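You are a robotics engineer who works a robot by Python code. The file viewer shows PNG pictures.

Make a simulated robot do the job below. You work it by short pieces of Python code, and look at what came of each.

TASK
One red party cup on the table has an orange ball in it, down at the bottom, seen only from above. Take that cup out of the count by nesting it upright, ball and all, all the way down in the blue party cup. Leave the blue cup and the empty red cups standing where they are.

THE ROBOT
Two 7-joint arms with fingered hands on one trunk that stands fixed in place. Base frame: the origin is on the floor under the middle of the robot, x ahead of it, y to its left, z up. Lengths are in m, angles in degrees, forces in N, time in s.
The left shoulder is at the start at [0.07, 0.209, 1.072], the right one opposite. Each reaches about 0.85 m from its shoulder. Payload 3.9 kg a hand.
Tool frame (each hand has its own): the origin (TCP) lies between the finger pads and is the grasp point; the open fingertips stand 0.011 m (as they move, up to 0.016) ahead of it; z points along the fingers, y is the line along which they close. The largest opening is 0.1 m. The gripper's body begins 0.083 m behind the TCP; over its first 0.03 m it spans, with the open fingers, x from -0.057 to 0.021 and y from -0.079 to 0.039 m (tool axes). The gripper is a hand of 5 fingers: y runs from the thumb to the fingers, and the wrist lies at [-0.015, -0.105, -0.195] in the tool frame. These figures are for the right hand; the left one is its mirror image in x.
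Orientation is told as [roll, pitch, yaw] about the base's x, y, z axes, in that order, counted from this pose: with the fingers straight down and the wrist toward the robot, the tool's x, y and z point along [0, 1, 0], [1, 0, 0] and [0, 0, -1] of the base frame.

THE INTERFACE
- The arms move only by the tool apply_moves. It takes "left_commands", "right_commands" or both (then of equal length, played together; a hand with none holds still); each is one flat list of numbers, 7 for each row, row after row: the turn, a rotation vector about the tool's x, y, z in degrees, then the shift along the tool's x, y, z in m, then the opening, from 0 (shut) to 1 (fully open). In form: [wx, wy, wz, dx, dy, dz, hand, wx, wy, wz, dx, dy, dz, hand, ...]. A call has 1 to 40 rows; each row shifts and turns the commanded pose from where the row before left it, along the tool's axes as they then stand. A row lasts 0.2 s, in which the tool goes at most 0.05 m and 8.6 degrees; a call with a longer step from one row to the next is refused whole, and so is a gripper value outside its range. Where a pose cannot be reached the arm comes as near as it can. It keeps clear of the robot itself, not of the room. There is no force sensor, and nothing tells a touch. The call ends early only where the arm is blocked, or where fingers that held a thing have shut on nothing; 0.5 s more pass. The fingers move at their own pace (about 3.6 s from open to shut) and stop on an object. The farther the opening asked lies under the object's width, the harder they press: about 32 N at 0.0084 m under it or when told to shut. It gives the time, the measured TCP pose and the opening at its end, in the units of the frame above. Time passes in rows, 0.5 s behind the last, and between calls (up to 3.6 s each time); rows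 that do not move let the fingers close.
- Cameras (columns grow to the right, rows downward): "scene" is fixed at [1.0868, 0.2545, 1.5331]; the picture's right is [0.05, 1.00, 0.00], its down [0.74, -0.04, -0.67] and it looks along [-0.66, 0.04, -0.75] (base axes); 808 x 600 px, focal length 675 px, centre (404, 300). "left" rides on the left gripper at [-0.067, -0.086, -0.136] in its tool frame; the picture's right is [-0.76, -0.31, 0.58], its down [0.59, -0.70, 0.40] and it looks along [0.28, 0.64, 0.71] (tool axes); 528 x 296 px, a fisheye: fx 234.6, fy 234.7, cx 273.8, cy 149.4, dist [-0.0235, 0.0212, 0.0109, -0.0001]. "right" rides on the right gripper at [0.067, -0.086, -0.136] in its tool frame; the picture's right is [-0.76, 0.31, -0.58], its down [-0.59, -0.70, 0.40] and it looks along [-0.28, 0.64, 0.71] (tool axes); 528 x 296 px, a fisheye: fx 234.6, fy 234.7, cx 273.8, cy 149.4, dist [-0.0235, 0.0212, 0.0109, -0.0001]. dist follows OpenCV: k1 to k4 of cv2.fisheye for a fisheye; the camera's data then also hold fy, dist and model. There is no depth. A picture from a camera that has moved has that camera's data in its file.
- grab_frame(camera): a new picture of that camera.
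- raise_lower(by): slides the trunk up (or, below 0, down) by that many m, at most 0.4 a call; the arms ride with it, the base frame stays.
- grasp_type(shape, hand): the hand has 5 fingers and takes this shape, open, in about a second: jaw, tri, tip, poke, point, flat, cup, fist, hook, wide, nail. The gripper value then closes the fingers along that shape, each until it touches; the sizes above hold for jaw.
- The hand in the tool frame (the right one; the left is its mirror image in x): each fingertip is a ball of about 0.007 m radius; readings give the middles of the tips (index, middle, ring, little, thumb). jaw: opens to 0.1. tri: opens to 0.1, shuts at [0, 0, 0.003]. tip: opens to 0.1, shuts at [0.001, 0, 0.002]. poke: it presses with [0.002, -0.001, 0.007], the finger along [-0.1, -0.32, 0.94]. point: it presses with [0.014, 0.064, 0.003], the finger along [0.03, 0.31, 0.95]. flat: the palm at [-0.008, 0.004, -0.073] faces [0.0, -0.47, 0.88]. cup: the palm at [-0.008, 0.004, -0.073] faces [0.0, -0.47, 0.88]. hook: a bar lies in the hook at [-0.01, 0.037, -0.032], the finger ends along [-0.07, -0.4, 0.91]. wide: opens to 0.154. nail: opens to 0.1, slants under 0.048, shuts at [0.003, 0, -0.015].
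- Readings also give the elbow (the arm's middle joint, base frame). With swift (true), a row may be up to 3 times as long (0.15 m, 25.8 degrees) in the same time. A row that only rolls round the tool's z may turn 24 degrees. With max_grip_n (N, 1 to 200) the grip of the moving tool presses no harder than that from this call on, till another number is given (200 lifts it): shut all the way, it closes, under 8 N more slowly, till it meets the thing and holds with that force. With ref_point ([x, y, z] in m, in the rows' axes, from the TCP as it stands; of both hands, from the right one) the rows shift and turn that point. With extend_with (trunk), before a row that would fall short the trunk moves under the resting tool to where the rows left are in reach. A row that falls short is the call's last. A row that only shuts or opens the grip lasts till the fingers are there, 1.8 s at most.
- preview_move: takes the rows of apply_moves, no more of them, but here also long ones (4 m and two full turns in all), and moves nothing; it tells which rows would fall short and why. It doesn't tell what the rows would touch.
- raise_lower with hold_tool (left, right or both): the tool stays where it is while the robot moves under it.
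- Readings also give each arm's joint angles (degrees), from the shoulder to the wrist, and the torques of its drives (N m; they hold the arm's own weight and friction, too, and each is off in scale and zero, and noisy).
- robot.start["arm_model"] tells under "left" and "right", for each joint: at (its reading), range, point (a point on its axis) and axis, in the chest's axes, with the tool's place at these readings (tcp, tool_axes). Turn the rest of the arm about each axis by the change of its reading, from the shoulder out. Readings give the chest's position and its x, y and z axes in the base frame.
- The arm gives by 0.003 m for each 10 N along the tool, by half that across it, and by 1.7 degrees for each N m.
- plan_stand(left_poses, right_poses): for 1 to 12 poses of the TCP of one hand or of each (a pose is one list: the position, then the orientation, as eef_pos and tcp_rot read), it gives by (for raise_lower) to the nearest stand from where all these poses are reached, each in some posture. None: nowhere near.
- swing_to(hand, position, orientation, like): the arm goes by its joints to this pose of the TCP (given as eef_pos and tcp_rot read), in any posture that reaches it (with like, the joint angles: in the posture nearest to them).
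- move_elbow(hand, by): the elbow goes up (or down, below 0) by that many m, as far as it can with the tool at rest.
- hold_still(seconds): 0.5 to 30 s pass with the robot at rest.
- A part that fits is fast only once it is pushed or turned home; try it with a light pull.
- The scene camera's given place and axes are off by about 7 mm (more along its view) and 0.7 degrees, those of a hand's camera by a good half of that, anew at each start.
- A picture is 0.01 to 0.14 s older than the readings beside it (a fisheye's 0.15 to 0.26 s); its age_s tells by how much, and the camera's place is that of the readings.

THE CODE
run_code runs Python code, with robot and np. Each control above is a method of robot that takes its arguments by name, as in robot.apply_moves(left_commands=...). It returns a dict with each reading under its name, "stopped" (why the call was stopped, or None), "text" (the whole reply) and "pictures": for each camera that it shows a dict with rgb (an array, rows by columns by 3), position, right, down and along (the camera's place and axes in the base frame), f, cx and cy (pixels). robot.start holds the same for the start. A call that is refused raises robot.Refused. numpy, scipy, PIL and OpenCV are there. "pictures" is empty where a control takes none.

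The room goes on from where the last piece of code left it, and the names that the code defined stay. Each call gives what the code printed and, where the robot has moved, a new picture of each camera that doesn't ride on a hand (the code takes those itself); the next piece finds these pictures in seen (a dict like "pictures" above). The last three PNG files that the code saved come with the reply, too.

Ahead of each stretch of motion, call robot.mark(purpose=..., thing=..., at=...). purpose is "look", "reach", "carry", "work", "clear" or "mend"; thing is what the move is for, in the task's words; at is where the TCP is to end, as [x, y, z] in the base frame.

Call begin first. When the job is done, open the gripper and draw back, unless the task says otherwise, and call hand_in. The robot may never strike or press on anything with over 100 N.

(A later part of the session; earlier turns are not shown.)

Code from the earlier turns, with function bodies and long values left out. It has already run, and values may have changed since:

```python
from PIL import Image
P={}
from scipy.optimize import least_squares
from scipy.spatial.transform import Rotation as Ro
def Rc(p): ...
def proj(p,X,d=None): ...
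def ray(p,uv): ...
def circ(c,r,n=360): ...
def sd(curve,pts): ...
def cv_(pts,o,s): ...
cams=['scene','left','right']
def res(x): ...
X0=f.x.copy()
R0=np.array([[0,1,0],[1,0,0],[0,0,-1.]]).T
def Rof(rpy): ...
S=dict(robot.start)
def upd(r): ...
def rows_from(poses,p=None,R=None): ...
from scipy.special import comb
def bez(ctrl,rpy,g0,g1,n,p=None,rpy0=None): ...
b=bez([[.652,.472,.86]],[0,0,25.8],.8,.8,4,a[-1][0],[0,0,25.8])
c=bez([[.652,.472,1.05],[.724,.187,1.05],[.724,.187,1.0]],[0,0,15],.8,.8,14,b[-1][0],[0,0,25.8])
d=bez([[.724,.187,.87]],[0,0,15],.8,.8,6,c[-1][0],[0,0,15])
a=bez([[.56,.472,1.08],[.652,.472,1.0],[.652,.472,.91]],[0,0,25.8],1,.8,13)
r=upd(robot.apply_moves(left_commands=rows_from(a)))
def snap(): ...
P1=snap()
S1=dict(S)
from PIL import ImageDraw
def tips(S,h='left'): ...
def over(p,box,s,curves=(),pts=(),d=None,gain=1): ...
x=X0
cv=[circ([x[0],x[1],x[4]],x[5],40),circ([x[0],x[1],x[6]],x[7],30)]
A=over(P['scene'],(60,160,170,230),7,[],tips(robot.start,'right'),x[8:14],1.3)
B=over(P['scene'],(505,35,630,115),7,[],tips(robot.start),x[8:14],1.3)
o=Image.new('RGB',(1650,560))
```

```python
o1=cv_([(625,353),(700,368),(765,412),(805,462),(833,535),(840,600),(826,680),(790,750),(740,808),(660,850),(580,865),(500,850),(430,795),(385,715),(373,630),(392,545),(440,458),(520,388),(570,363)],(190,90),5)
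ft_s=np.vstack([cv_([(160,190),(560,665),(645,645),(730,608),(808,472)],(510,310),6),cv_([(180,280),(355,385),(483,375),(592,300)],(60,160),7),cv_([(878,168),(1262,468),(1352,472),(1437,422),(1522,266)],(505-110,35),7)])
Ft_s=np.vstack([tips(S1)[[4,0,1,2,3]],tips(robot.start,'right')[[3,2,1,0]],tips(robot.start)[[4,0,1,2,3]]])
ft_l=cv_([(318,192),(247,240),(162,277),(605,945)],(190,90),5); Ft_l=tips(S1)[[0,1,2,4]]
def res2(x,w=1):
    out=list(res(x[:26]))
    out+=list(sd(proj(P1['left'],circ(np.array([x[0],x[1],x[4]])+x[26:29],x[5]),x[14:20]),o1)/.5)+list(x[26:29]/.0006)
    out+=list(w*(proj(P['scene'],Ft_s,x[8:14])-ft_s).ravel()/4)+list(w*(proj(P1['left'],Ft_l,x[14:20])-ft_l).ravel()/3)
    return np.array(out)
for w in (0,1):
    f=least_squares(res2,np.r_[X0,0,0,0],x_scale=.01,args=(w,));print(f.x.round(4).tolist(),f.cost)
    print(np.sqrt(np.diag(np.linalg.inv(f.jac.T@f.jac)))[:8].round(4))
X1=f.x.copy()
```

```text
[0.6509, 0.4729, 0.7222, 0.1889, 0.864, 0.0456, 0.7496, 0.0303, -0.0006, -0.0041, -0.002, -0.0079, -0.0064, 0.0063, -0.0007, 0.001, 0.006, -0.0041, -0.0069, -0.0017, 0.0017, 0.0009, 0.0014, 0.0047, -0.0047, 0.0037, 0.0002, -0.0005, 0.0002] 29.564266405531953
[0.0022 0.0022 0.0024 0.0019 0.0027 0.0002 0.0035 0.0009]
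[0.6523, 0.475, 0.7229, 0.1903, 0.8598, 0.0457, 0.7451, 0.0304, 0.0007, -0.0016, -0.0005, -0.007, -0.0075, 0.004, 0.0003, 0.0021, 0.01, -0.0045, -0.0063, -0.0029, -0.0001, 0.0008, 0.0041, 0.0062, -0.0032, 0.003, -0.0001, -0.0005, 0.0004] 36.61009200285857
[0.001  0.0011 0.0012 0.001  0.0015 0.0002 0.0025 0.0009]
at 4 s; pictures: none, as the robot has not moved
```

```python
robot.mark(purpose='reach',thing='red party cup with the orange ball',at=[.6534,.4706,.856])
a=bez([[.6534,.4706,.856]],[0,0,25.8],.8,.74,5)
r=upd(robot.apply_moves(left_commands=rows_from(a)+[0,0,0,0,0,0,0.0],max_grip_n=5)); print(r['text'])
P2=snap(); S2=dict(S)
x=X1
cv=[circ([x[0],x[1],x[4]],x[5],40),circ([x[0],x[1],x[6]],x[7],30)]
over(P2['scene'],(490,320,660,490),6,cv,tips(S2),x[8:14],1.3).save('s.png')
```

```text
t: 7.2
left_eef_pos: [0.6547, 0.4718, 0.8566]
left_tcp_rot: [0.0, -0.1, 25.8]
left_opening: 0.0914
left_shape: wide
left_fingertips: [[-0.006, 0.0495, 0.0013], [0.0115, 0.051, 0.0027], [0.0268, 0.048, -0.0003], [0.0429, 0.0458, -0.0169], [-0.0004, -0.0525, 0.0027]]
left_joint angles: [94.6, 65.5, 80.3, 74.3, -93.2, -65.4, 60.7]
left_joint torques: [13.82, -0.4, 5.82, 0.02, -0.46, 0.27, 0.09]
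left_elbow: [0.2184, 0.4583, 1.0755]
right_eef_pos: [0.4993, 0.0001, 1.0969]
right_tcp_rot: [0.1, 0.0, 25.8]
right_opening: 0.1
right_shape: jaw
right_fingertips: [[0.0055, 0.0556, 0.0008], [-0.0118, 0.0569, 0.0039], [-0.028, 0.0567, 0.0004], [-0.0428, 0.0528, -0.0209], [0.0007, -0.0586, 0.0032]]
right_joint angles: [149.8, 30.8, 59.6, 104.2, 98.4, 65.7, -158.5]
right_joint torques: [10.48, 0.83, 6.15, -6.04, -0.22, -0.65, -0.07]
right_elbow: [0.2136, -0.3338, 1.2897]
left joints allow a turn about the tool's z of: [70.0, -80.0]
trunk travel left (down, up): [-0.714, 0.126]
chest position: [-0.0009, -0.0014, 1.0726]
chest axes: [[1.0, 0.0, 0.0], [0.0, 1.0, 0.0], [0.0, 0.0, 1.0]]
at 7 s; pictures: scene, left.png, right.png, s.png
```

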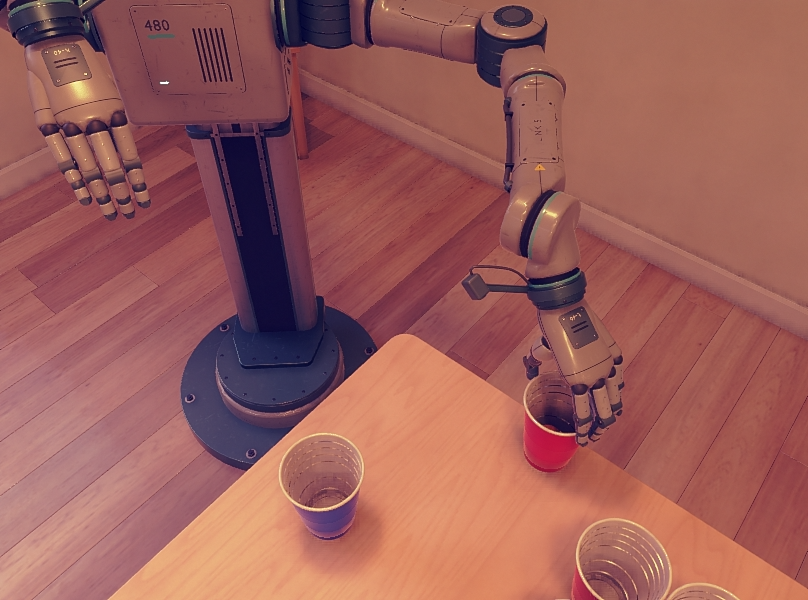

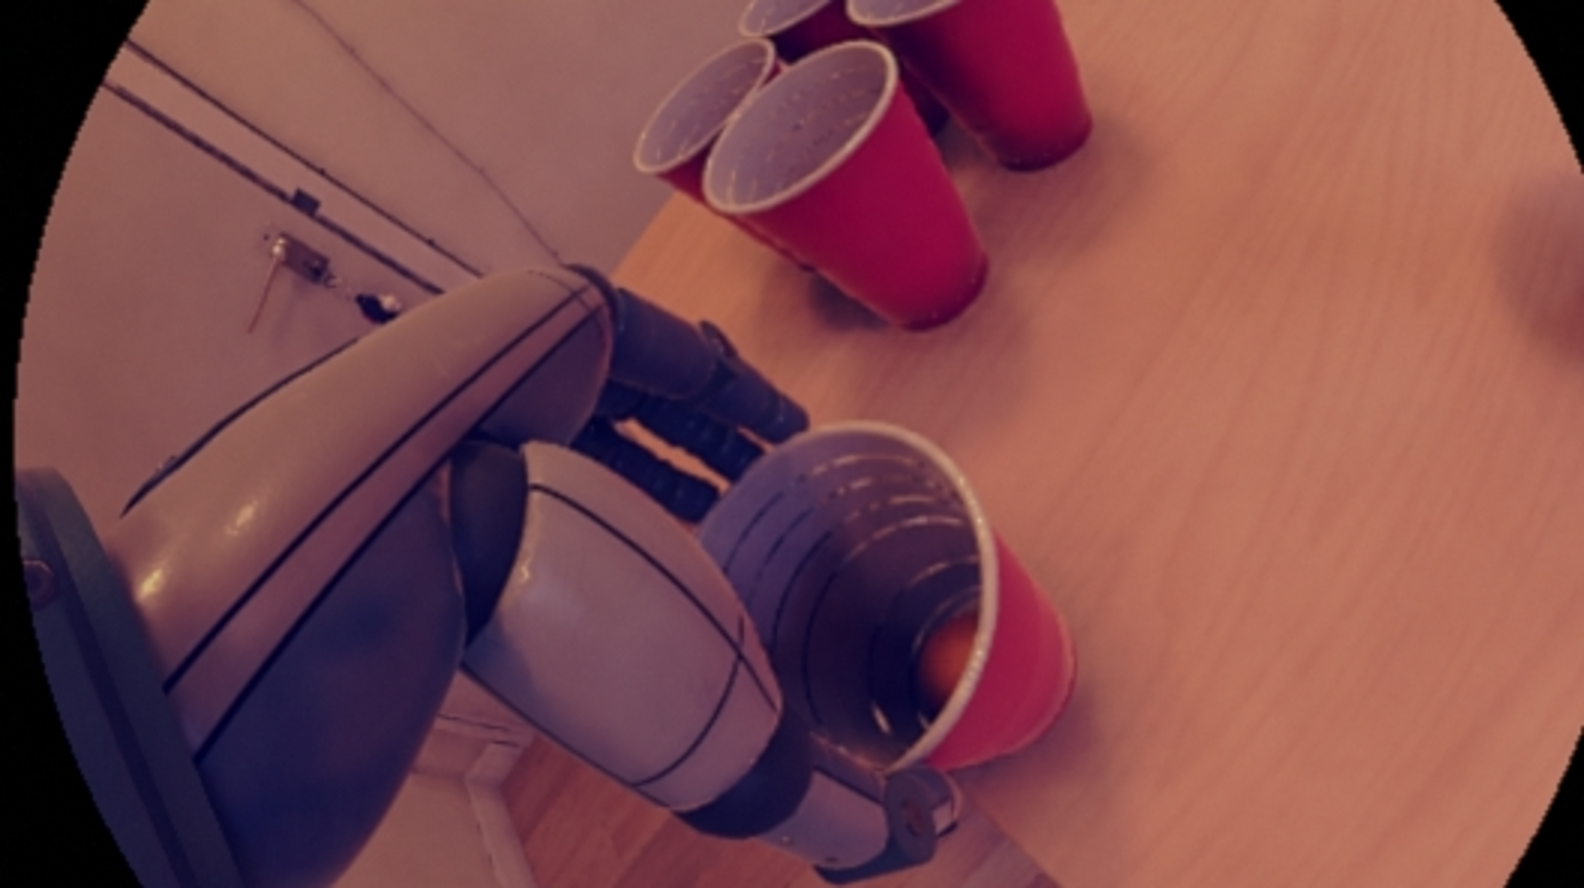

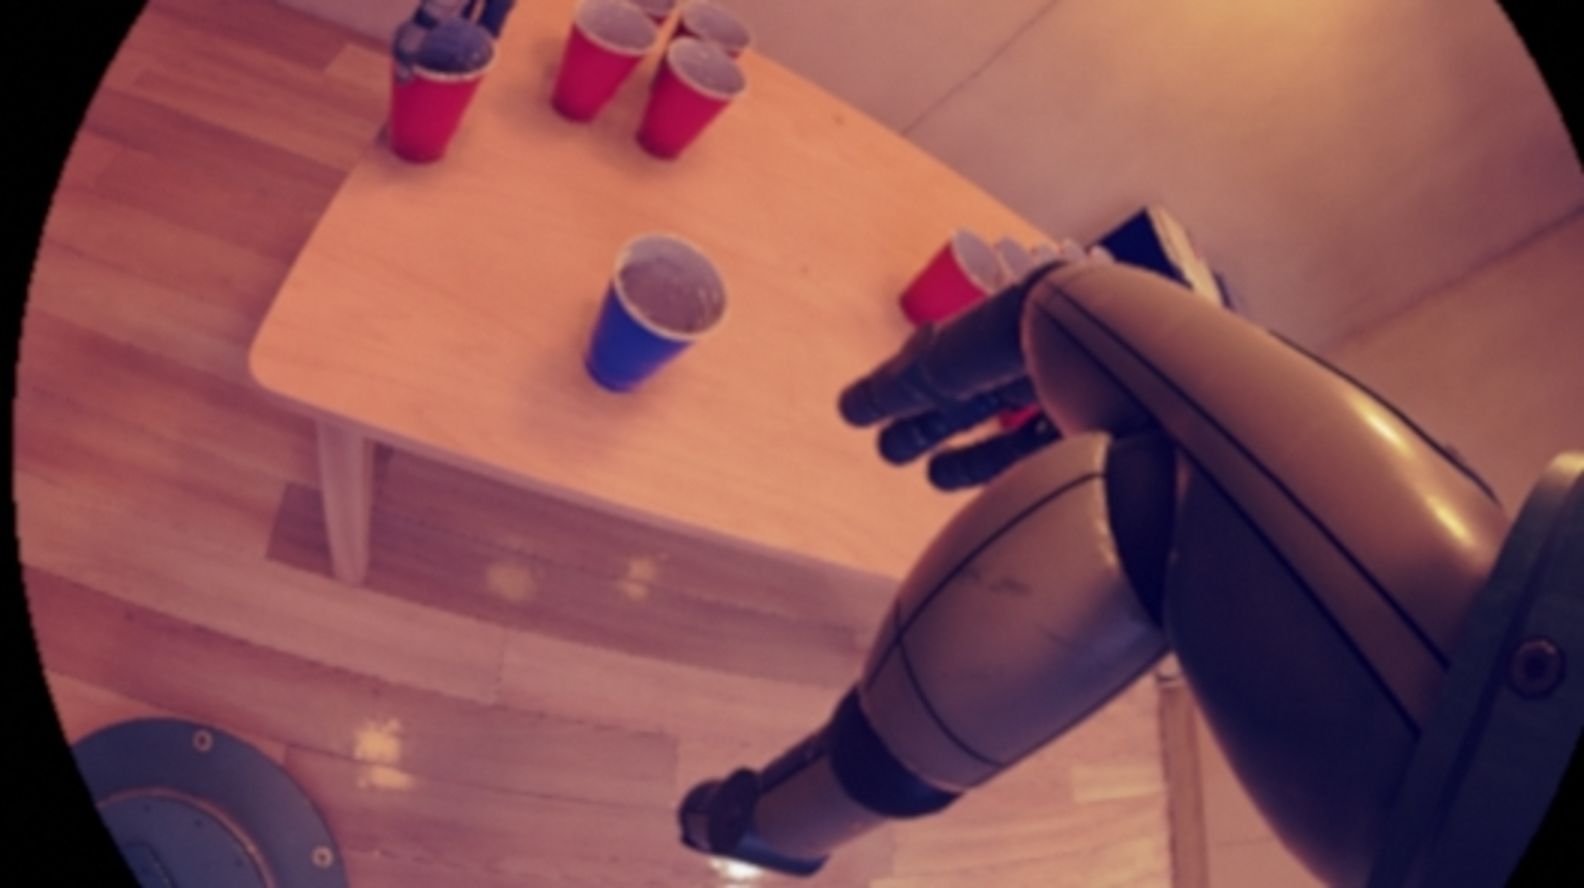

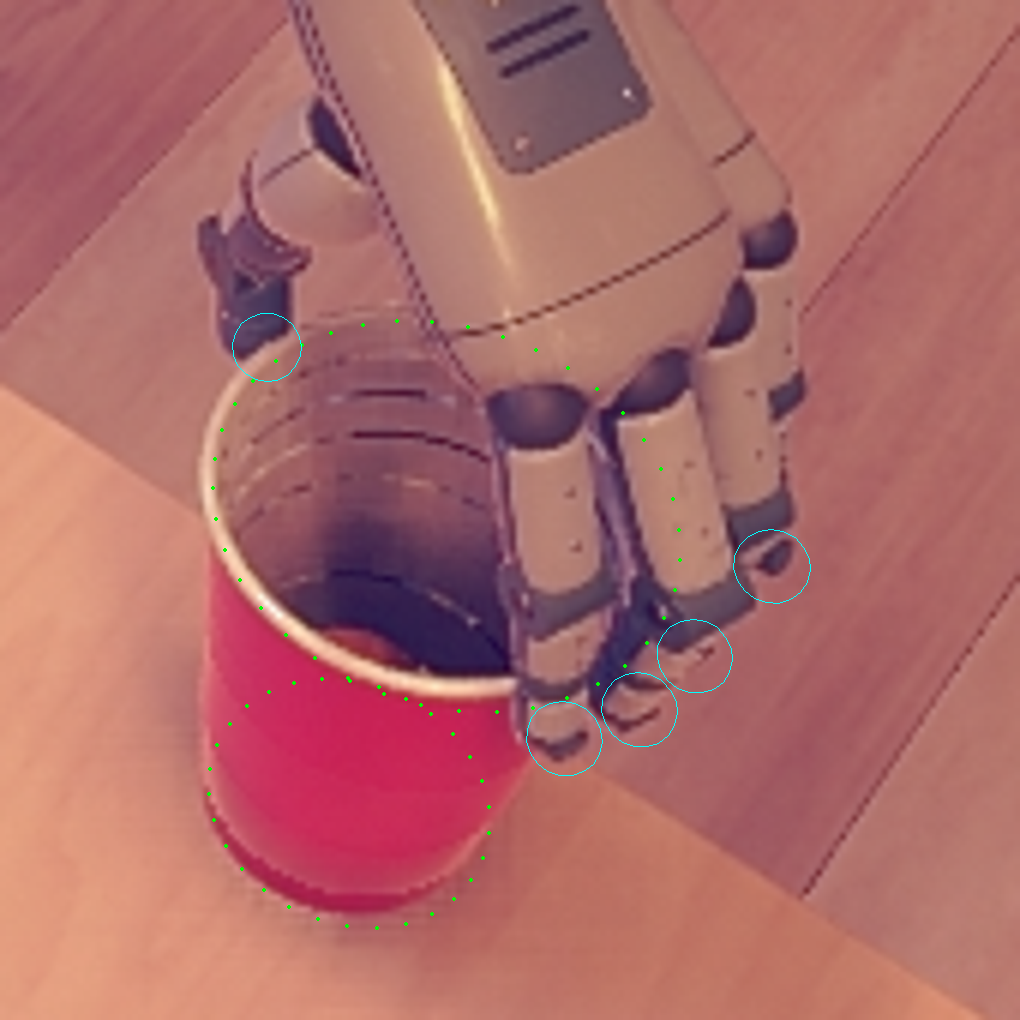

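```python
robot.mark(purpose='carry',thing='red party cup with the orange ball',at=[.725,.187,.87])
p=np.array(S['left_eef_pos'])
a=bez([p+[0,0,.04]],S['left_tcp_rot'],0,0,5)
r=upd(robot.apply_moves(left_commands=rows_from(a))); print(r['stopped'],r['left_eef_pos'],r['left_tcp_rot'],r['left_opening'],r['left_fingertips'])
P3=snap(); S3=dict(S)
def cupc(c,x=X1): return [circ(c,x[5],40),circ(np.array(c)-[0,0,x[4]-x[6]],x[7],30)]
c3=np.array([x[0],x[1],x[4]])+np.array(S3['left_eef_pos'])-np.array(S2['left_eef_pos'])
over(P3['scene'],(490,300,660,470),6,cupc(c3),[],x[8:14],1.3).save('s.png')
over(P3['left'],(190,90,390,296),5,cupc(c3),[],x[14:20],1.5).save('left.png')
over(P3['right'],(110,0,190,70),10,cupc(c3),[],x[20:26],1.2).save('right.png')
```

```text
None [0.6544, 0.471, 0.8962] [0.0, -0.1, 25.8] 0.0913 [[-0.0056, 0.0498, 0.0028], [0.0115, 0.051, 0.0027], [0.0267, 0.0471, -0.0007], [0.0429, 0.0458, -0.0169], [0.0003, -0.0503, 0.003]]
at 9 s; pictures: scene, s.png, left.png, right.png
```

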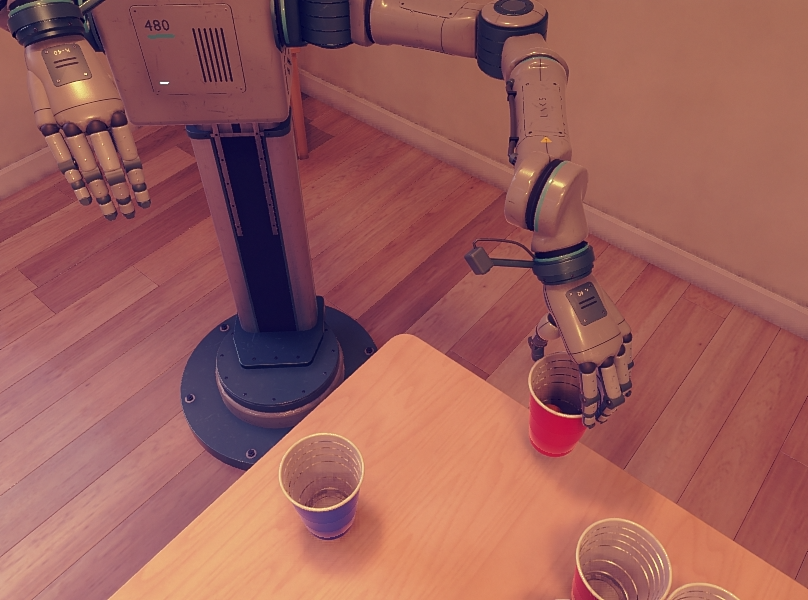

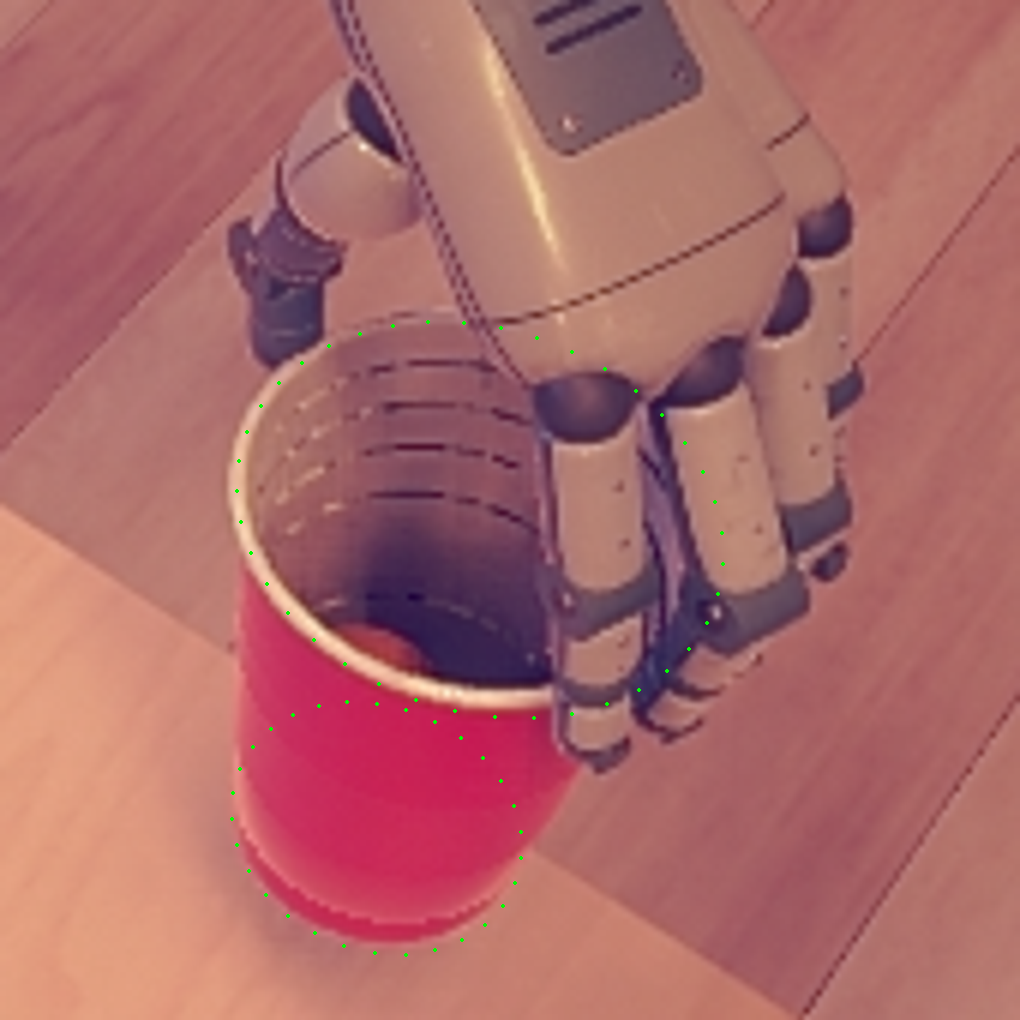

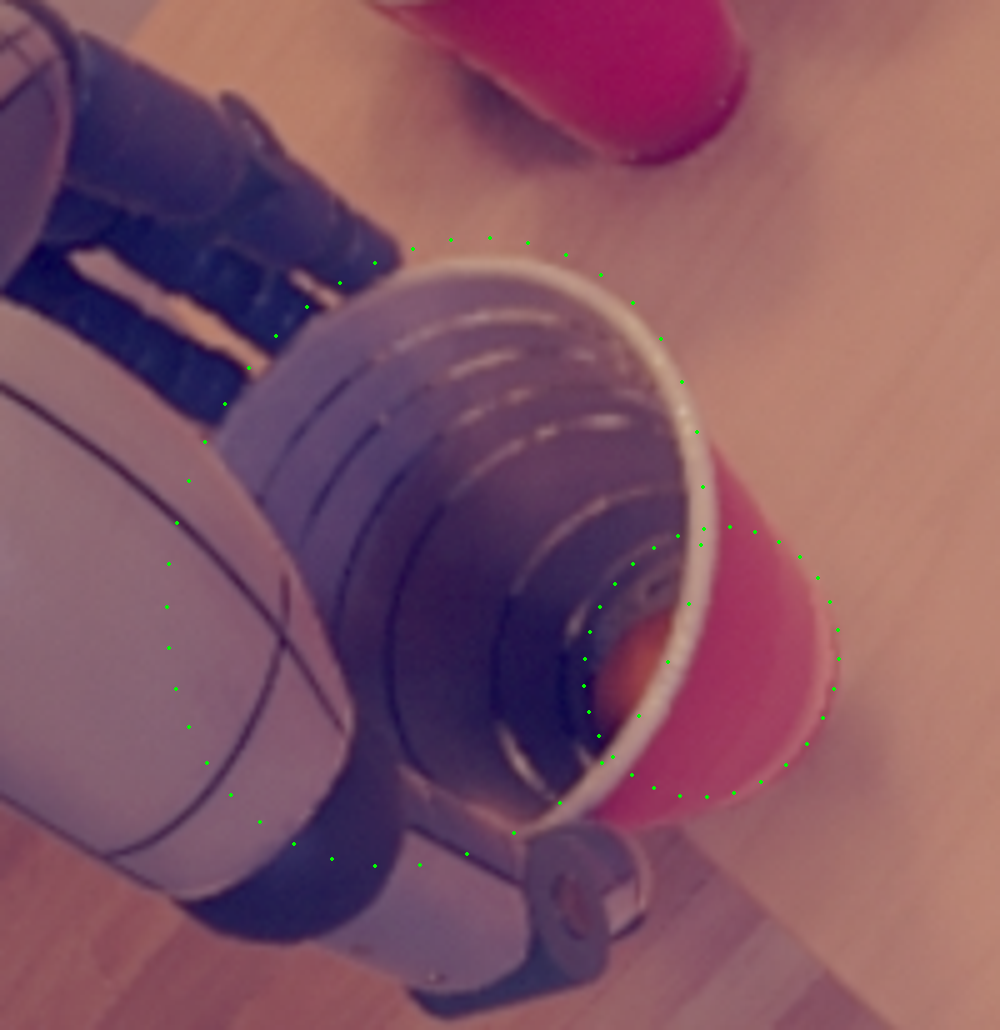

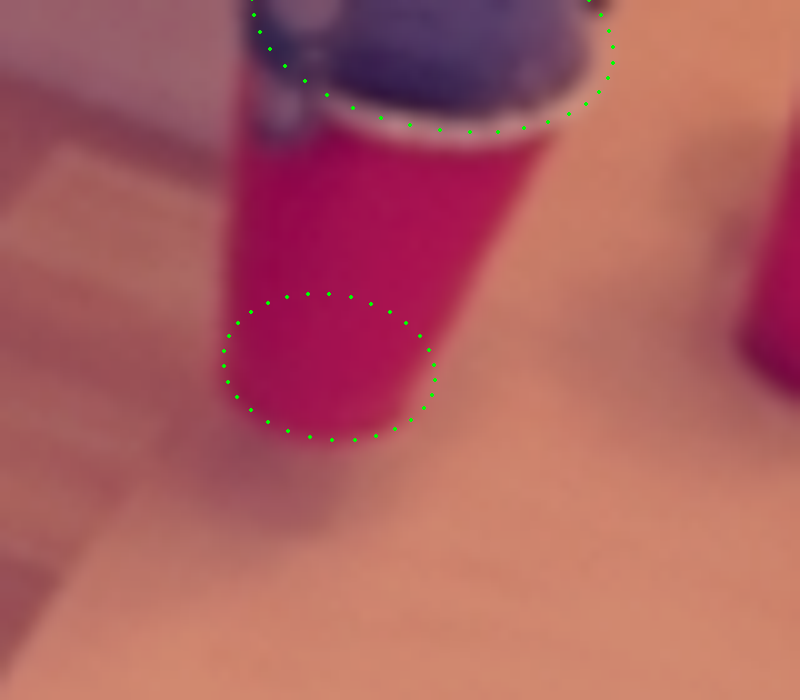

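```python
robot.mark(purpose='carry',thing='red party cup with the orange ball',at=[.727,.1865,.87])
a=bez([[.656,.465,1.01],[.715,.235,1.05],[.727,.1865,.988]],[0,0,15],0,0,16)
for q,_,_ in a: print(q.round(3),round(np.hypot(q[0]-.727,q[1]-.1865),3),round(q[2]-.112-.865,3))
rw=rows_from(a); pv=robot.preview_move(left_commands=rw)['text']; print(pv)
assert pv.startswith('every row')
r=upd(robot.apply_moves(left_commands=rw)); print(r['stopped'],r['left_eef_pos'],r['left_tcp_rot'],r['left_opening'],r['left_fingertips'],r['left_joint torques'])
P4=snap(); S4=dict(S)
c4=np.array(S4['left_eef_pos'])+[-.0041,.0038,.0032]; cb=np.array([x[2],x[3],x[4]])
over(P4['scene'],(230,330,400,550),5,cupc(c4)+cupc(cb),[],x[8:14],1.3).save('s.png')
over(P4['left'],(190,90,430,296),5,cupc(c4)+cupc(cb),[],x[14:20],1.5).save('left.png')
over(P4['right'],(180,10,310,140),8,cupc(c4)+cupc(cb),[],x[20:26],1.2).save('right.png')
```

```text
[0.654 0.471 0.9  ] 0.293 -0.077
[0.655 0.469 0.91 ] 0.292 -0.067
[0.656 0.464 0.925] 0.287 -0.052
[0.659 0.453 0.944] 0.275 -0.033
[0.664 0.435 0.963] 0.257 -0.014
[0.67  0.411 0.981] 0.232 0.004
[0.677 0.382 0.996] 0.202 0.019
[0.685 0.35  1.007] 0.169 0.03
[0.694 0.318 1.014] 0.135 0.037
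[0.702 0.285 1.017] 0.102 0.04
[0.709 0.256 1.016] 0.071 0.039
[0.716 0.23  1.012] 0.045 0.035
[0.721 0.21  1.005] 0.024 0.028
[0.725 0.196 0.997] 0.01 0.02
[0.726 0.189 0.991] 0.002 0.014
[0.727 0.186 0.988] 0.0 0.011
every row is in reach
left fingertips at the last pose, as now bent (base frame): [[0.778, 0.194, 0.986], [0.774, 0.21, 0.985], [0.766, 0.225, 0.988], [0.761, 0.24, 1.005], [0.678, 0.173, 0.986]]
None [0.7271, 0.1859, 0.9888] [0.0, -0.1, 15.3] 0.0921 [[-0.0056, 0.0498, 0.0028], [0.0112, 0.0502, 0.0037], [0.0267, 0.0471, -0.0007], [0.0429, 0.0458, -0.0169], [-0.0003, -0.0506, 0.0032]] [18.31, -0.07, 4.93, -0.45, -0.62, 0.14, 0.09]
at 12 s; pictures: scene, s.png, left.png, right.png
```

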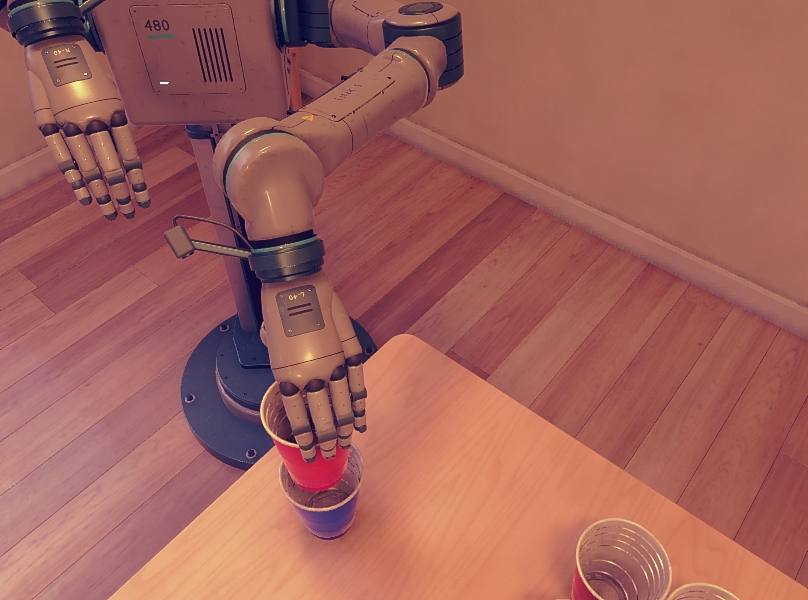

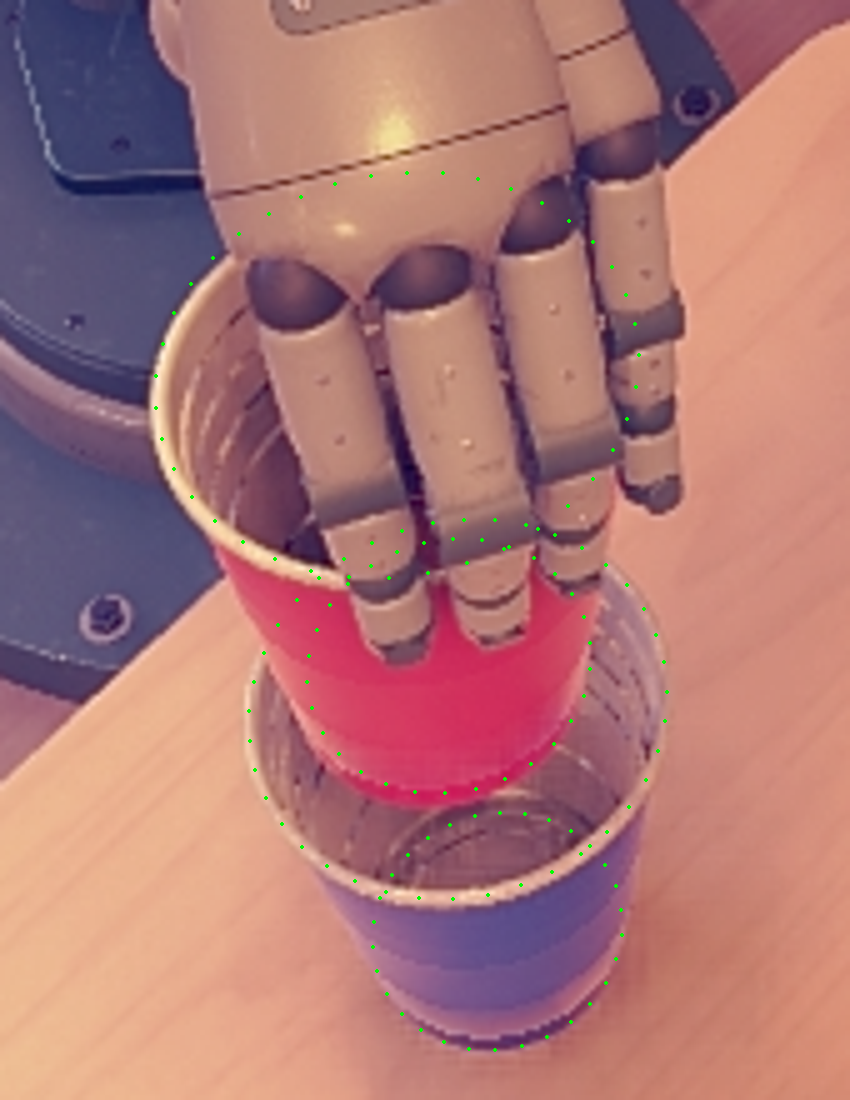

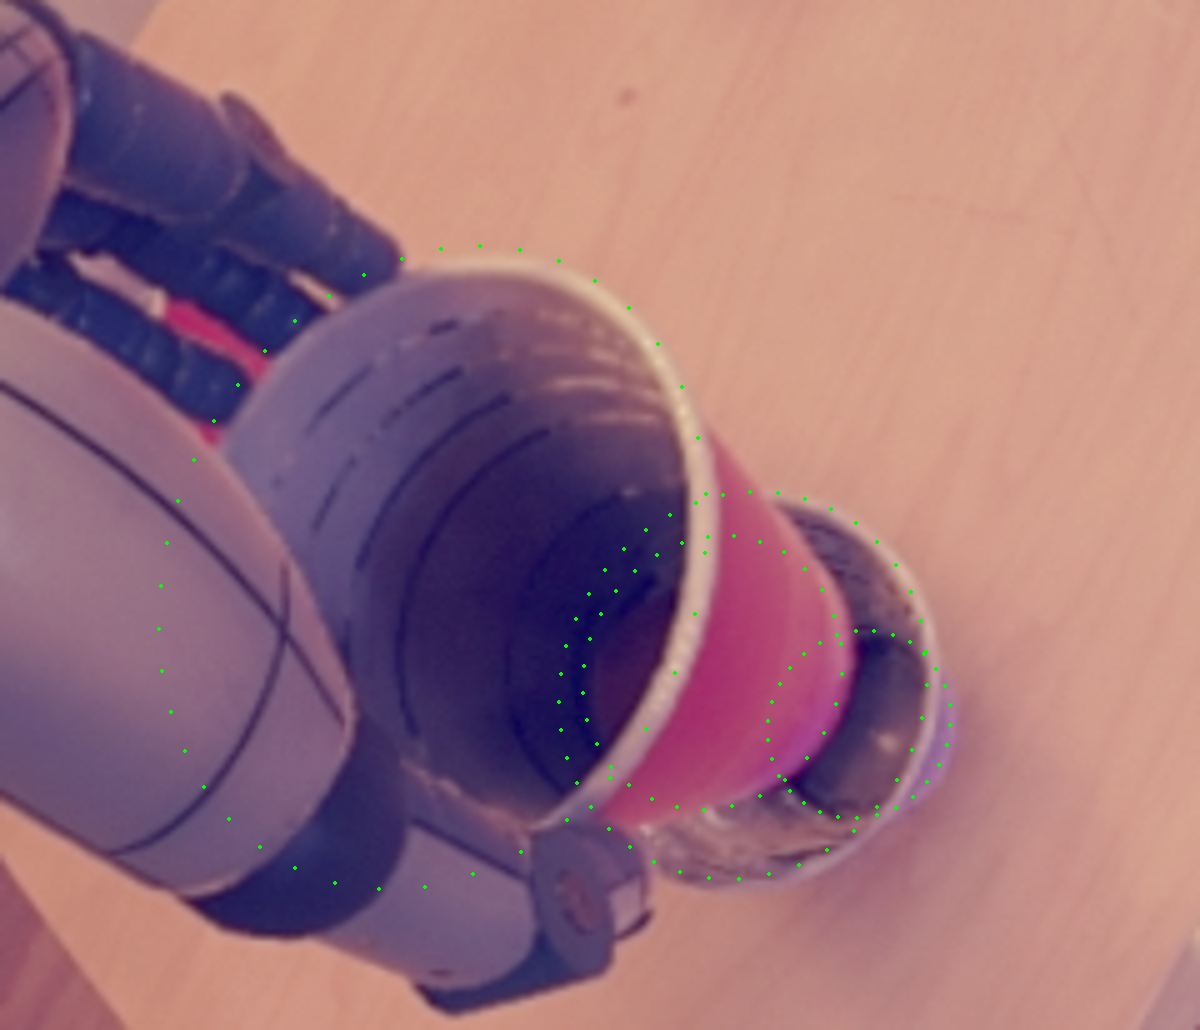

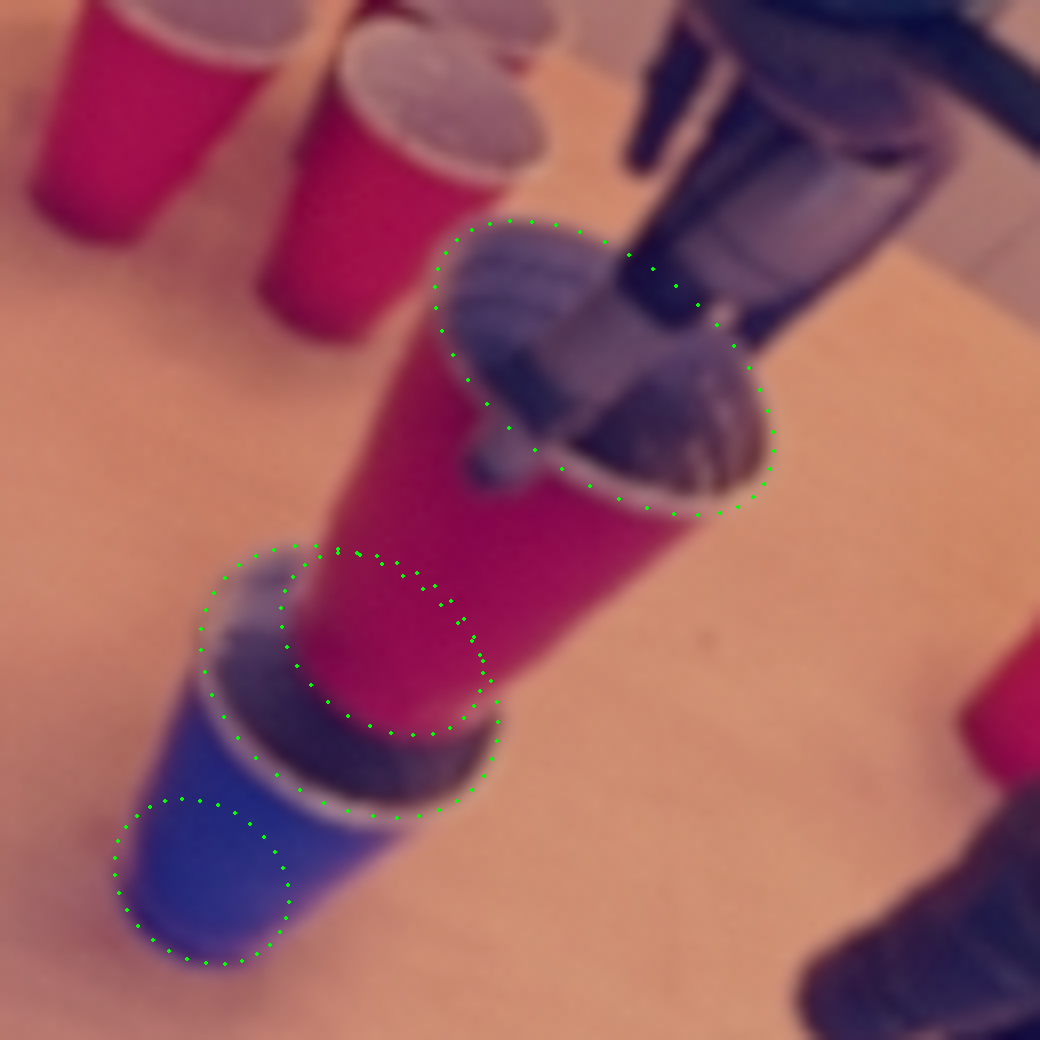

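```python
robot.mark(purpose='carry',thing='red party cup with the orange ball, into the blue party cup',at=[.7263,.1868,.876])
a=bez([[.7263,.1868,.878]],[0,0,15.3],0,0,10)
r=upd(robot.apply_moves(left_commands=rows_from(a))); print(r['stopped'],r['left_eef_pos'],r['left_tcp_rot'],r['left_opening'],r['left_fingertips'],r['left_joint torques'])
P5=snap(); S5=dict(S)
over(P5['scene'],(250,400,400,550),7,cupc(cb),[],x[8:14],1.3).save('s.png')
over(P5['left'],(190,90,430,296),5,[],[],x[14:20],1.5).save('left.png')
over(P5['right'],(180,50,270,140),11,cupc(cb),[],x[20:26],1.2).save('right.png')
```

```text
None [0.7257, 0.1871, 0.8784] [0.1, -0.1, 15.3] 0.0908 [[-0.0056, 0.0498, 0.0028], [0.0112, 0.0502, 0.0037], [0.0267, 0.0471, -0.0007], [0.0429, 0.0458, -0.0169], [-0.0005, -0.0509, 0.0029]] [17.91, -0.36, 5.38, -0.53, -0.68, 0.17, 0.12]
at 15 s; pictures: scene, s.png, left.png, right.png
```

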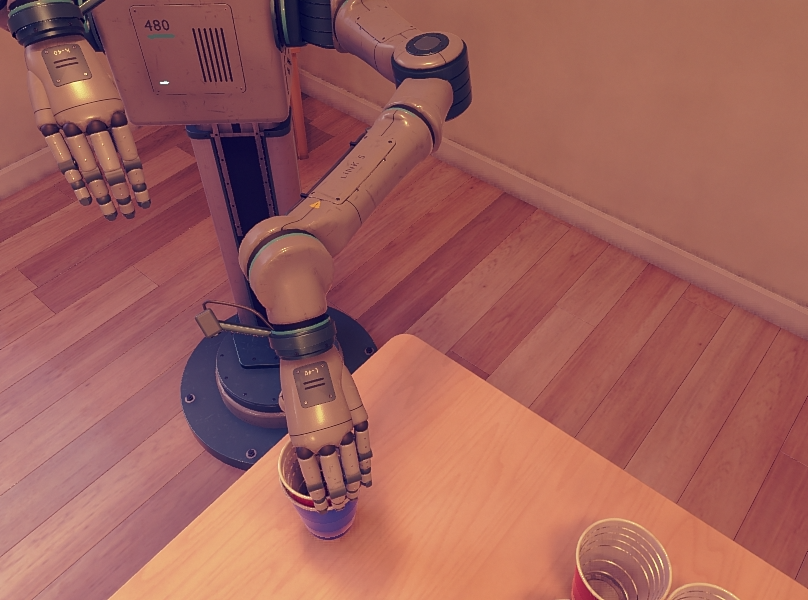

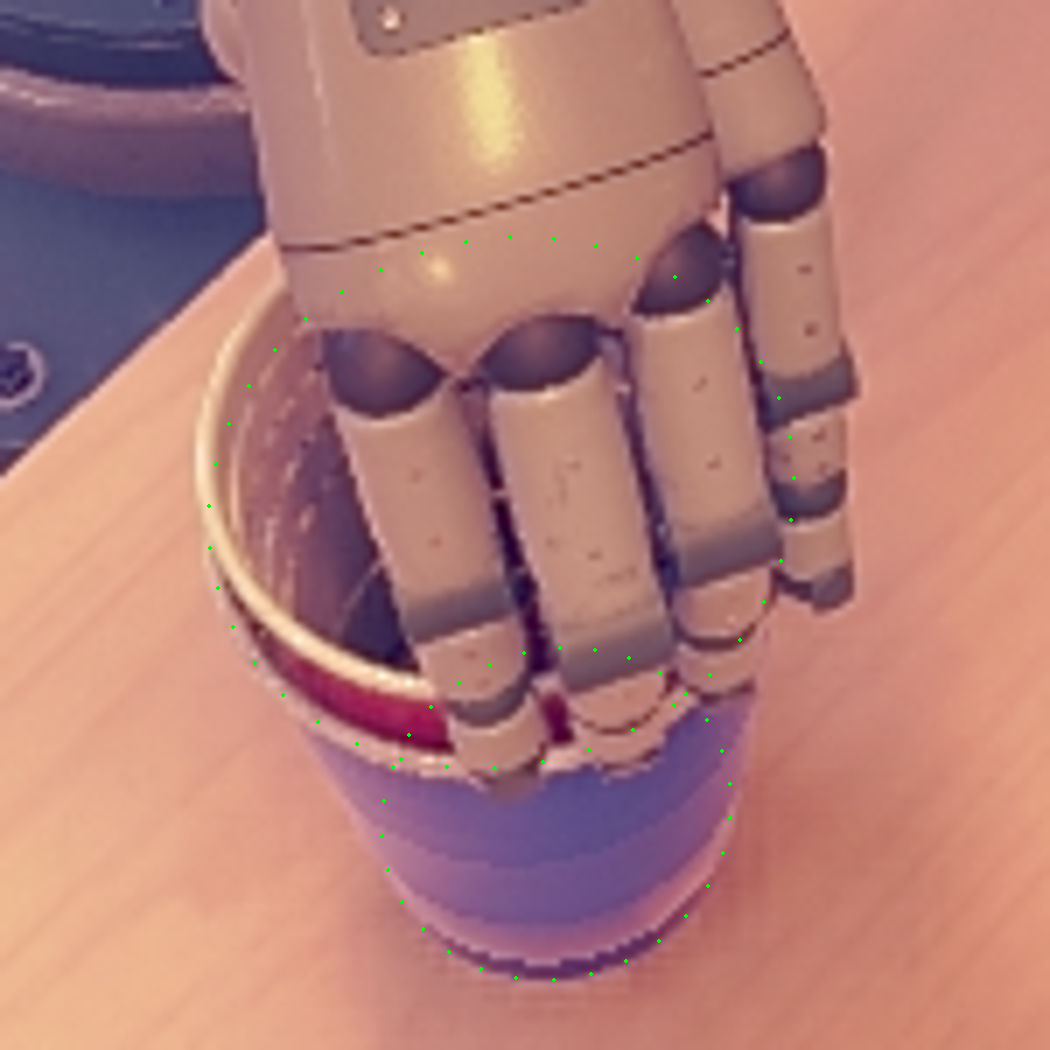

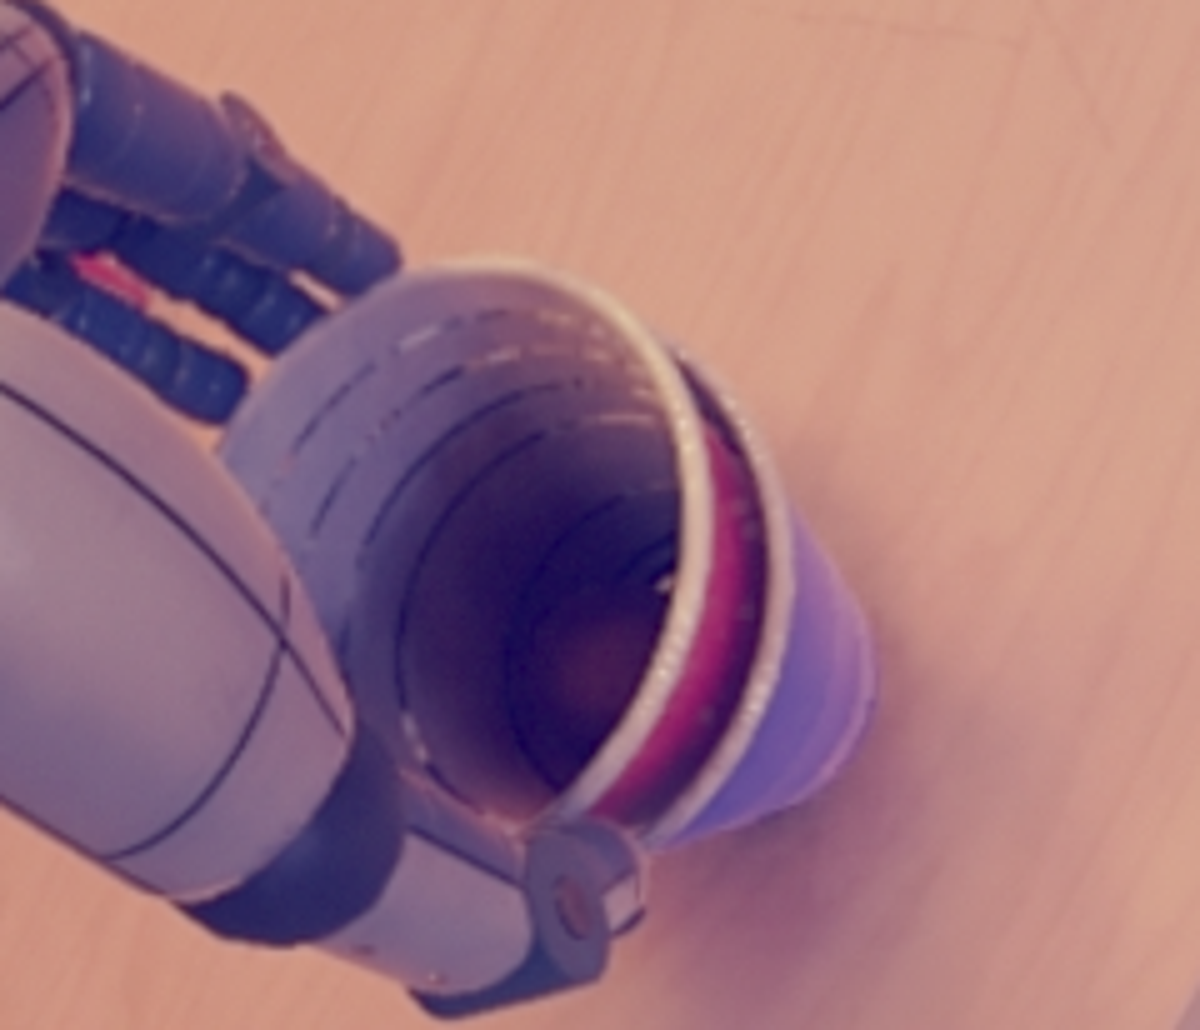

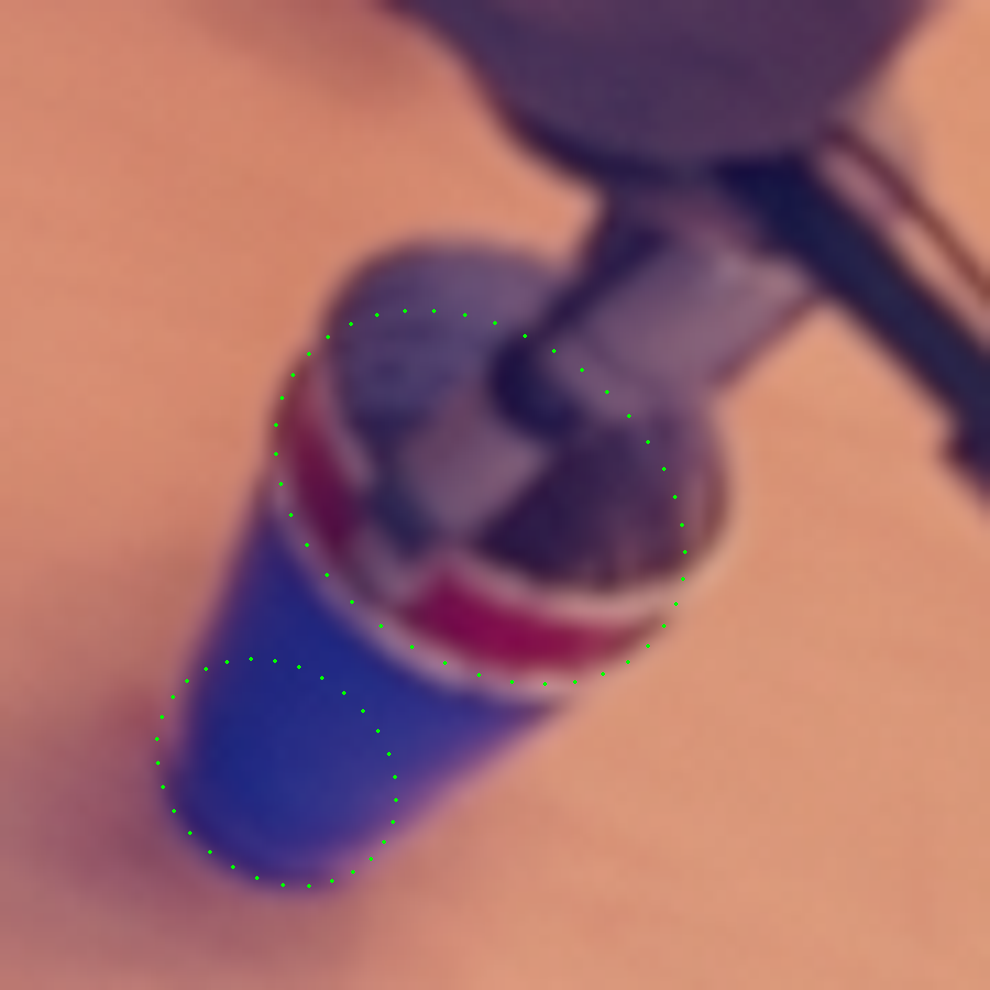

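```python
robot.mark(purpose='carry',thing='red party cup with the orange ball, into the blue party cup',at=[.7257,.1868,.8722])
a=bez([[.7257,.1868,.8722]],S['left_tcp_rot'],0,0,2)
r=upd(robot.apply_moves(left_commands=rows_from(a))); print(r['stopped'],r['left_eef_pos'],r['left_tcp_rot'],r['left_opening'],r['left_joint torques'])
robot.mark(purpose='clear',thing='red party cup with the orange ball',at=[.7257,.1868,.8722])
r=upd(robot.apply_moves(left_commands=[0,0,0,0,0,0,.76])); print(r['stopped'],r['left_eef_pos'],r['left_tcp_rot'],r['left_opening'],r['left_fingertips'],r['left_joint torques'])
P6=snap(); S6=dict(S)
over(P6['scene'],(250,400,400,550),7,[],[],x[8:14],1.3).save('s.png')
over(P6['left'],(190,90,430,296),5,[],[],x[14:20],1.5).save('left.png')
over(P6['right'],(180,50,270,140),11,[],[],x[20:26],1.2).save('right.png')
```

```text
None [0.7265, 0.1863, 0.8711] [0.1, -0.1, 15.3] 0.0908 [17.81, 0.28, 5.38, -0.52, -0.69, 0.1, 0.11]
None [0.7265, 0.1864, 0.8712] [0.1, -0.1, 15.3] 0.1161 [[-0.0066, 0.0641, -0.0048], [0.0108, 0.0665, -0.0008], [0.0264, 0.0661, -0.0039], [0.0431, 0.0617, -0.0264], [0.0003, -0.0662, -0.0019]] [17.57, -0.3, 5.35, -0.5, -0.63, 0.07, 0.1]
at 17 s; pictures: scene, s.png, left.png, right.png
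```

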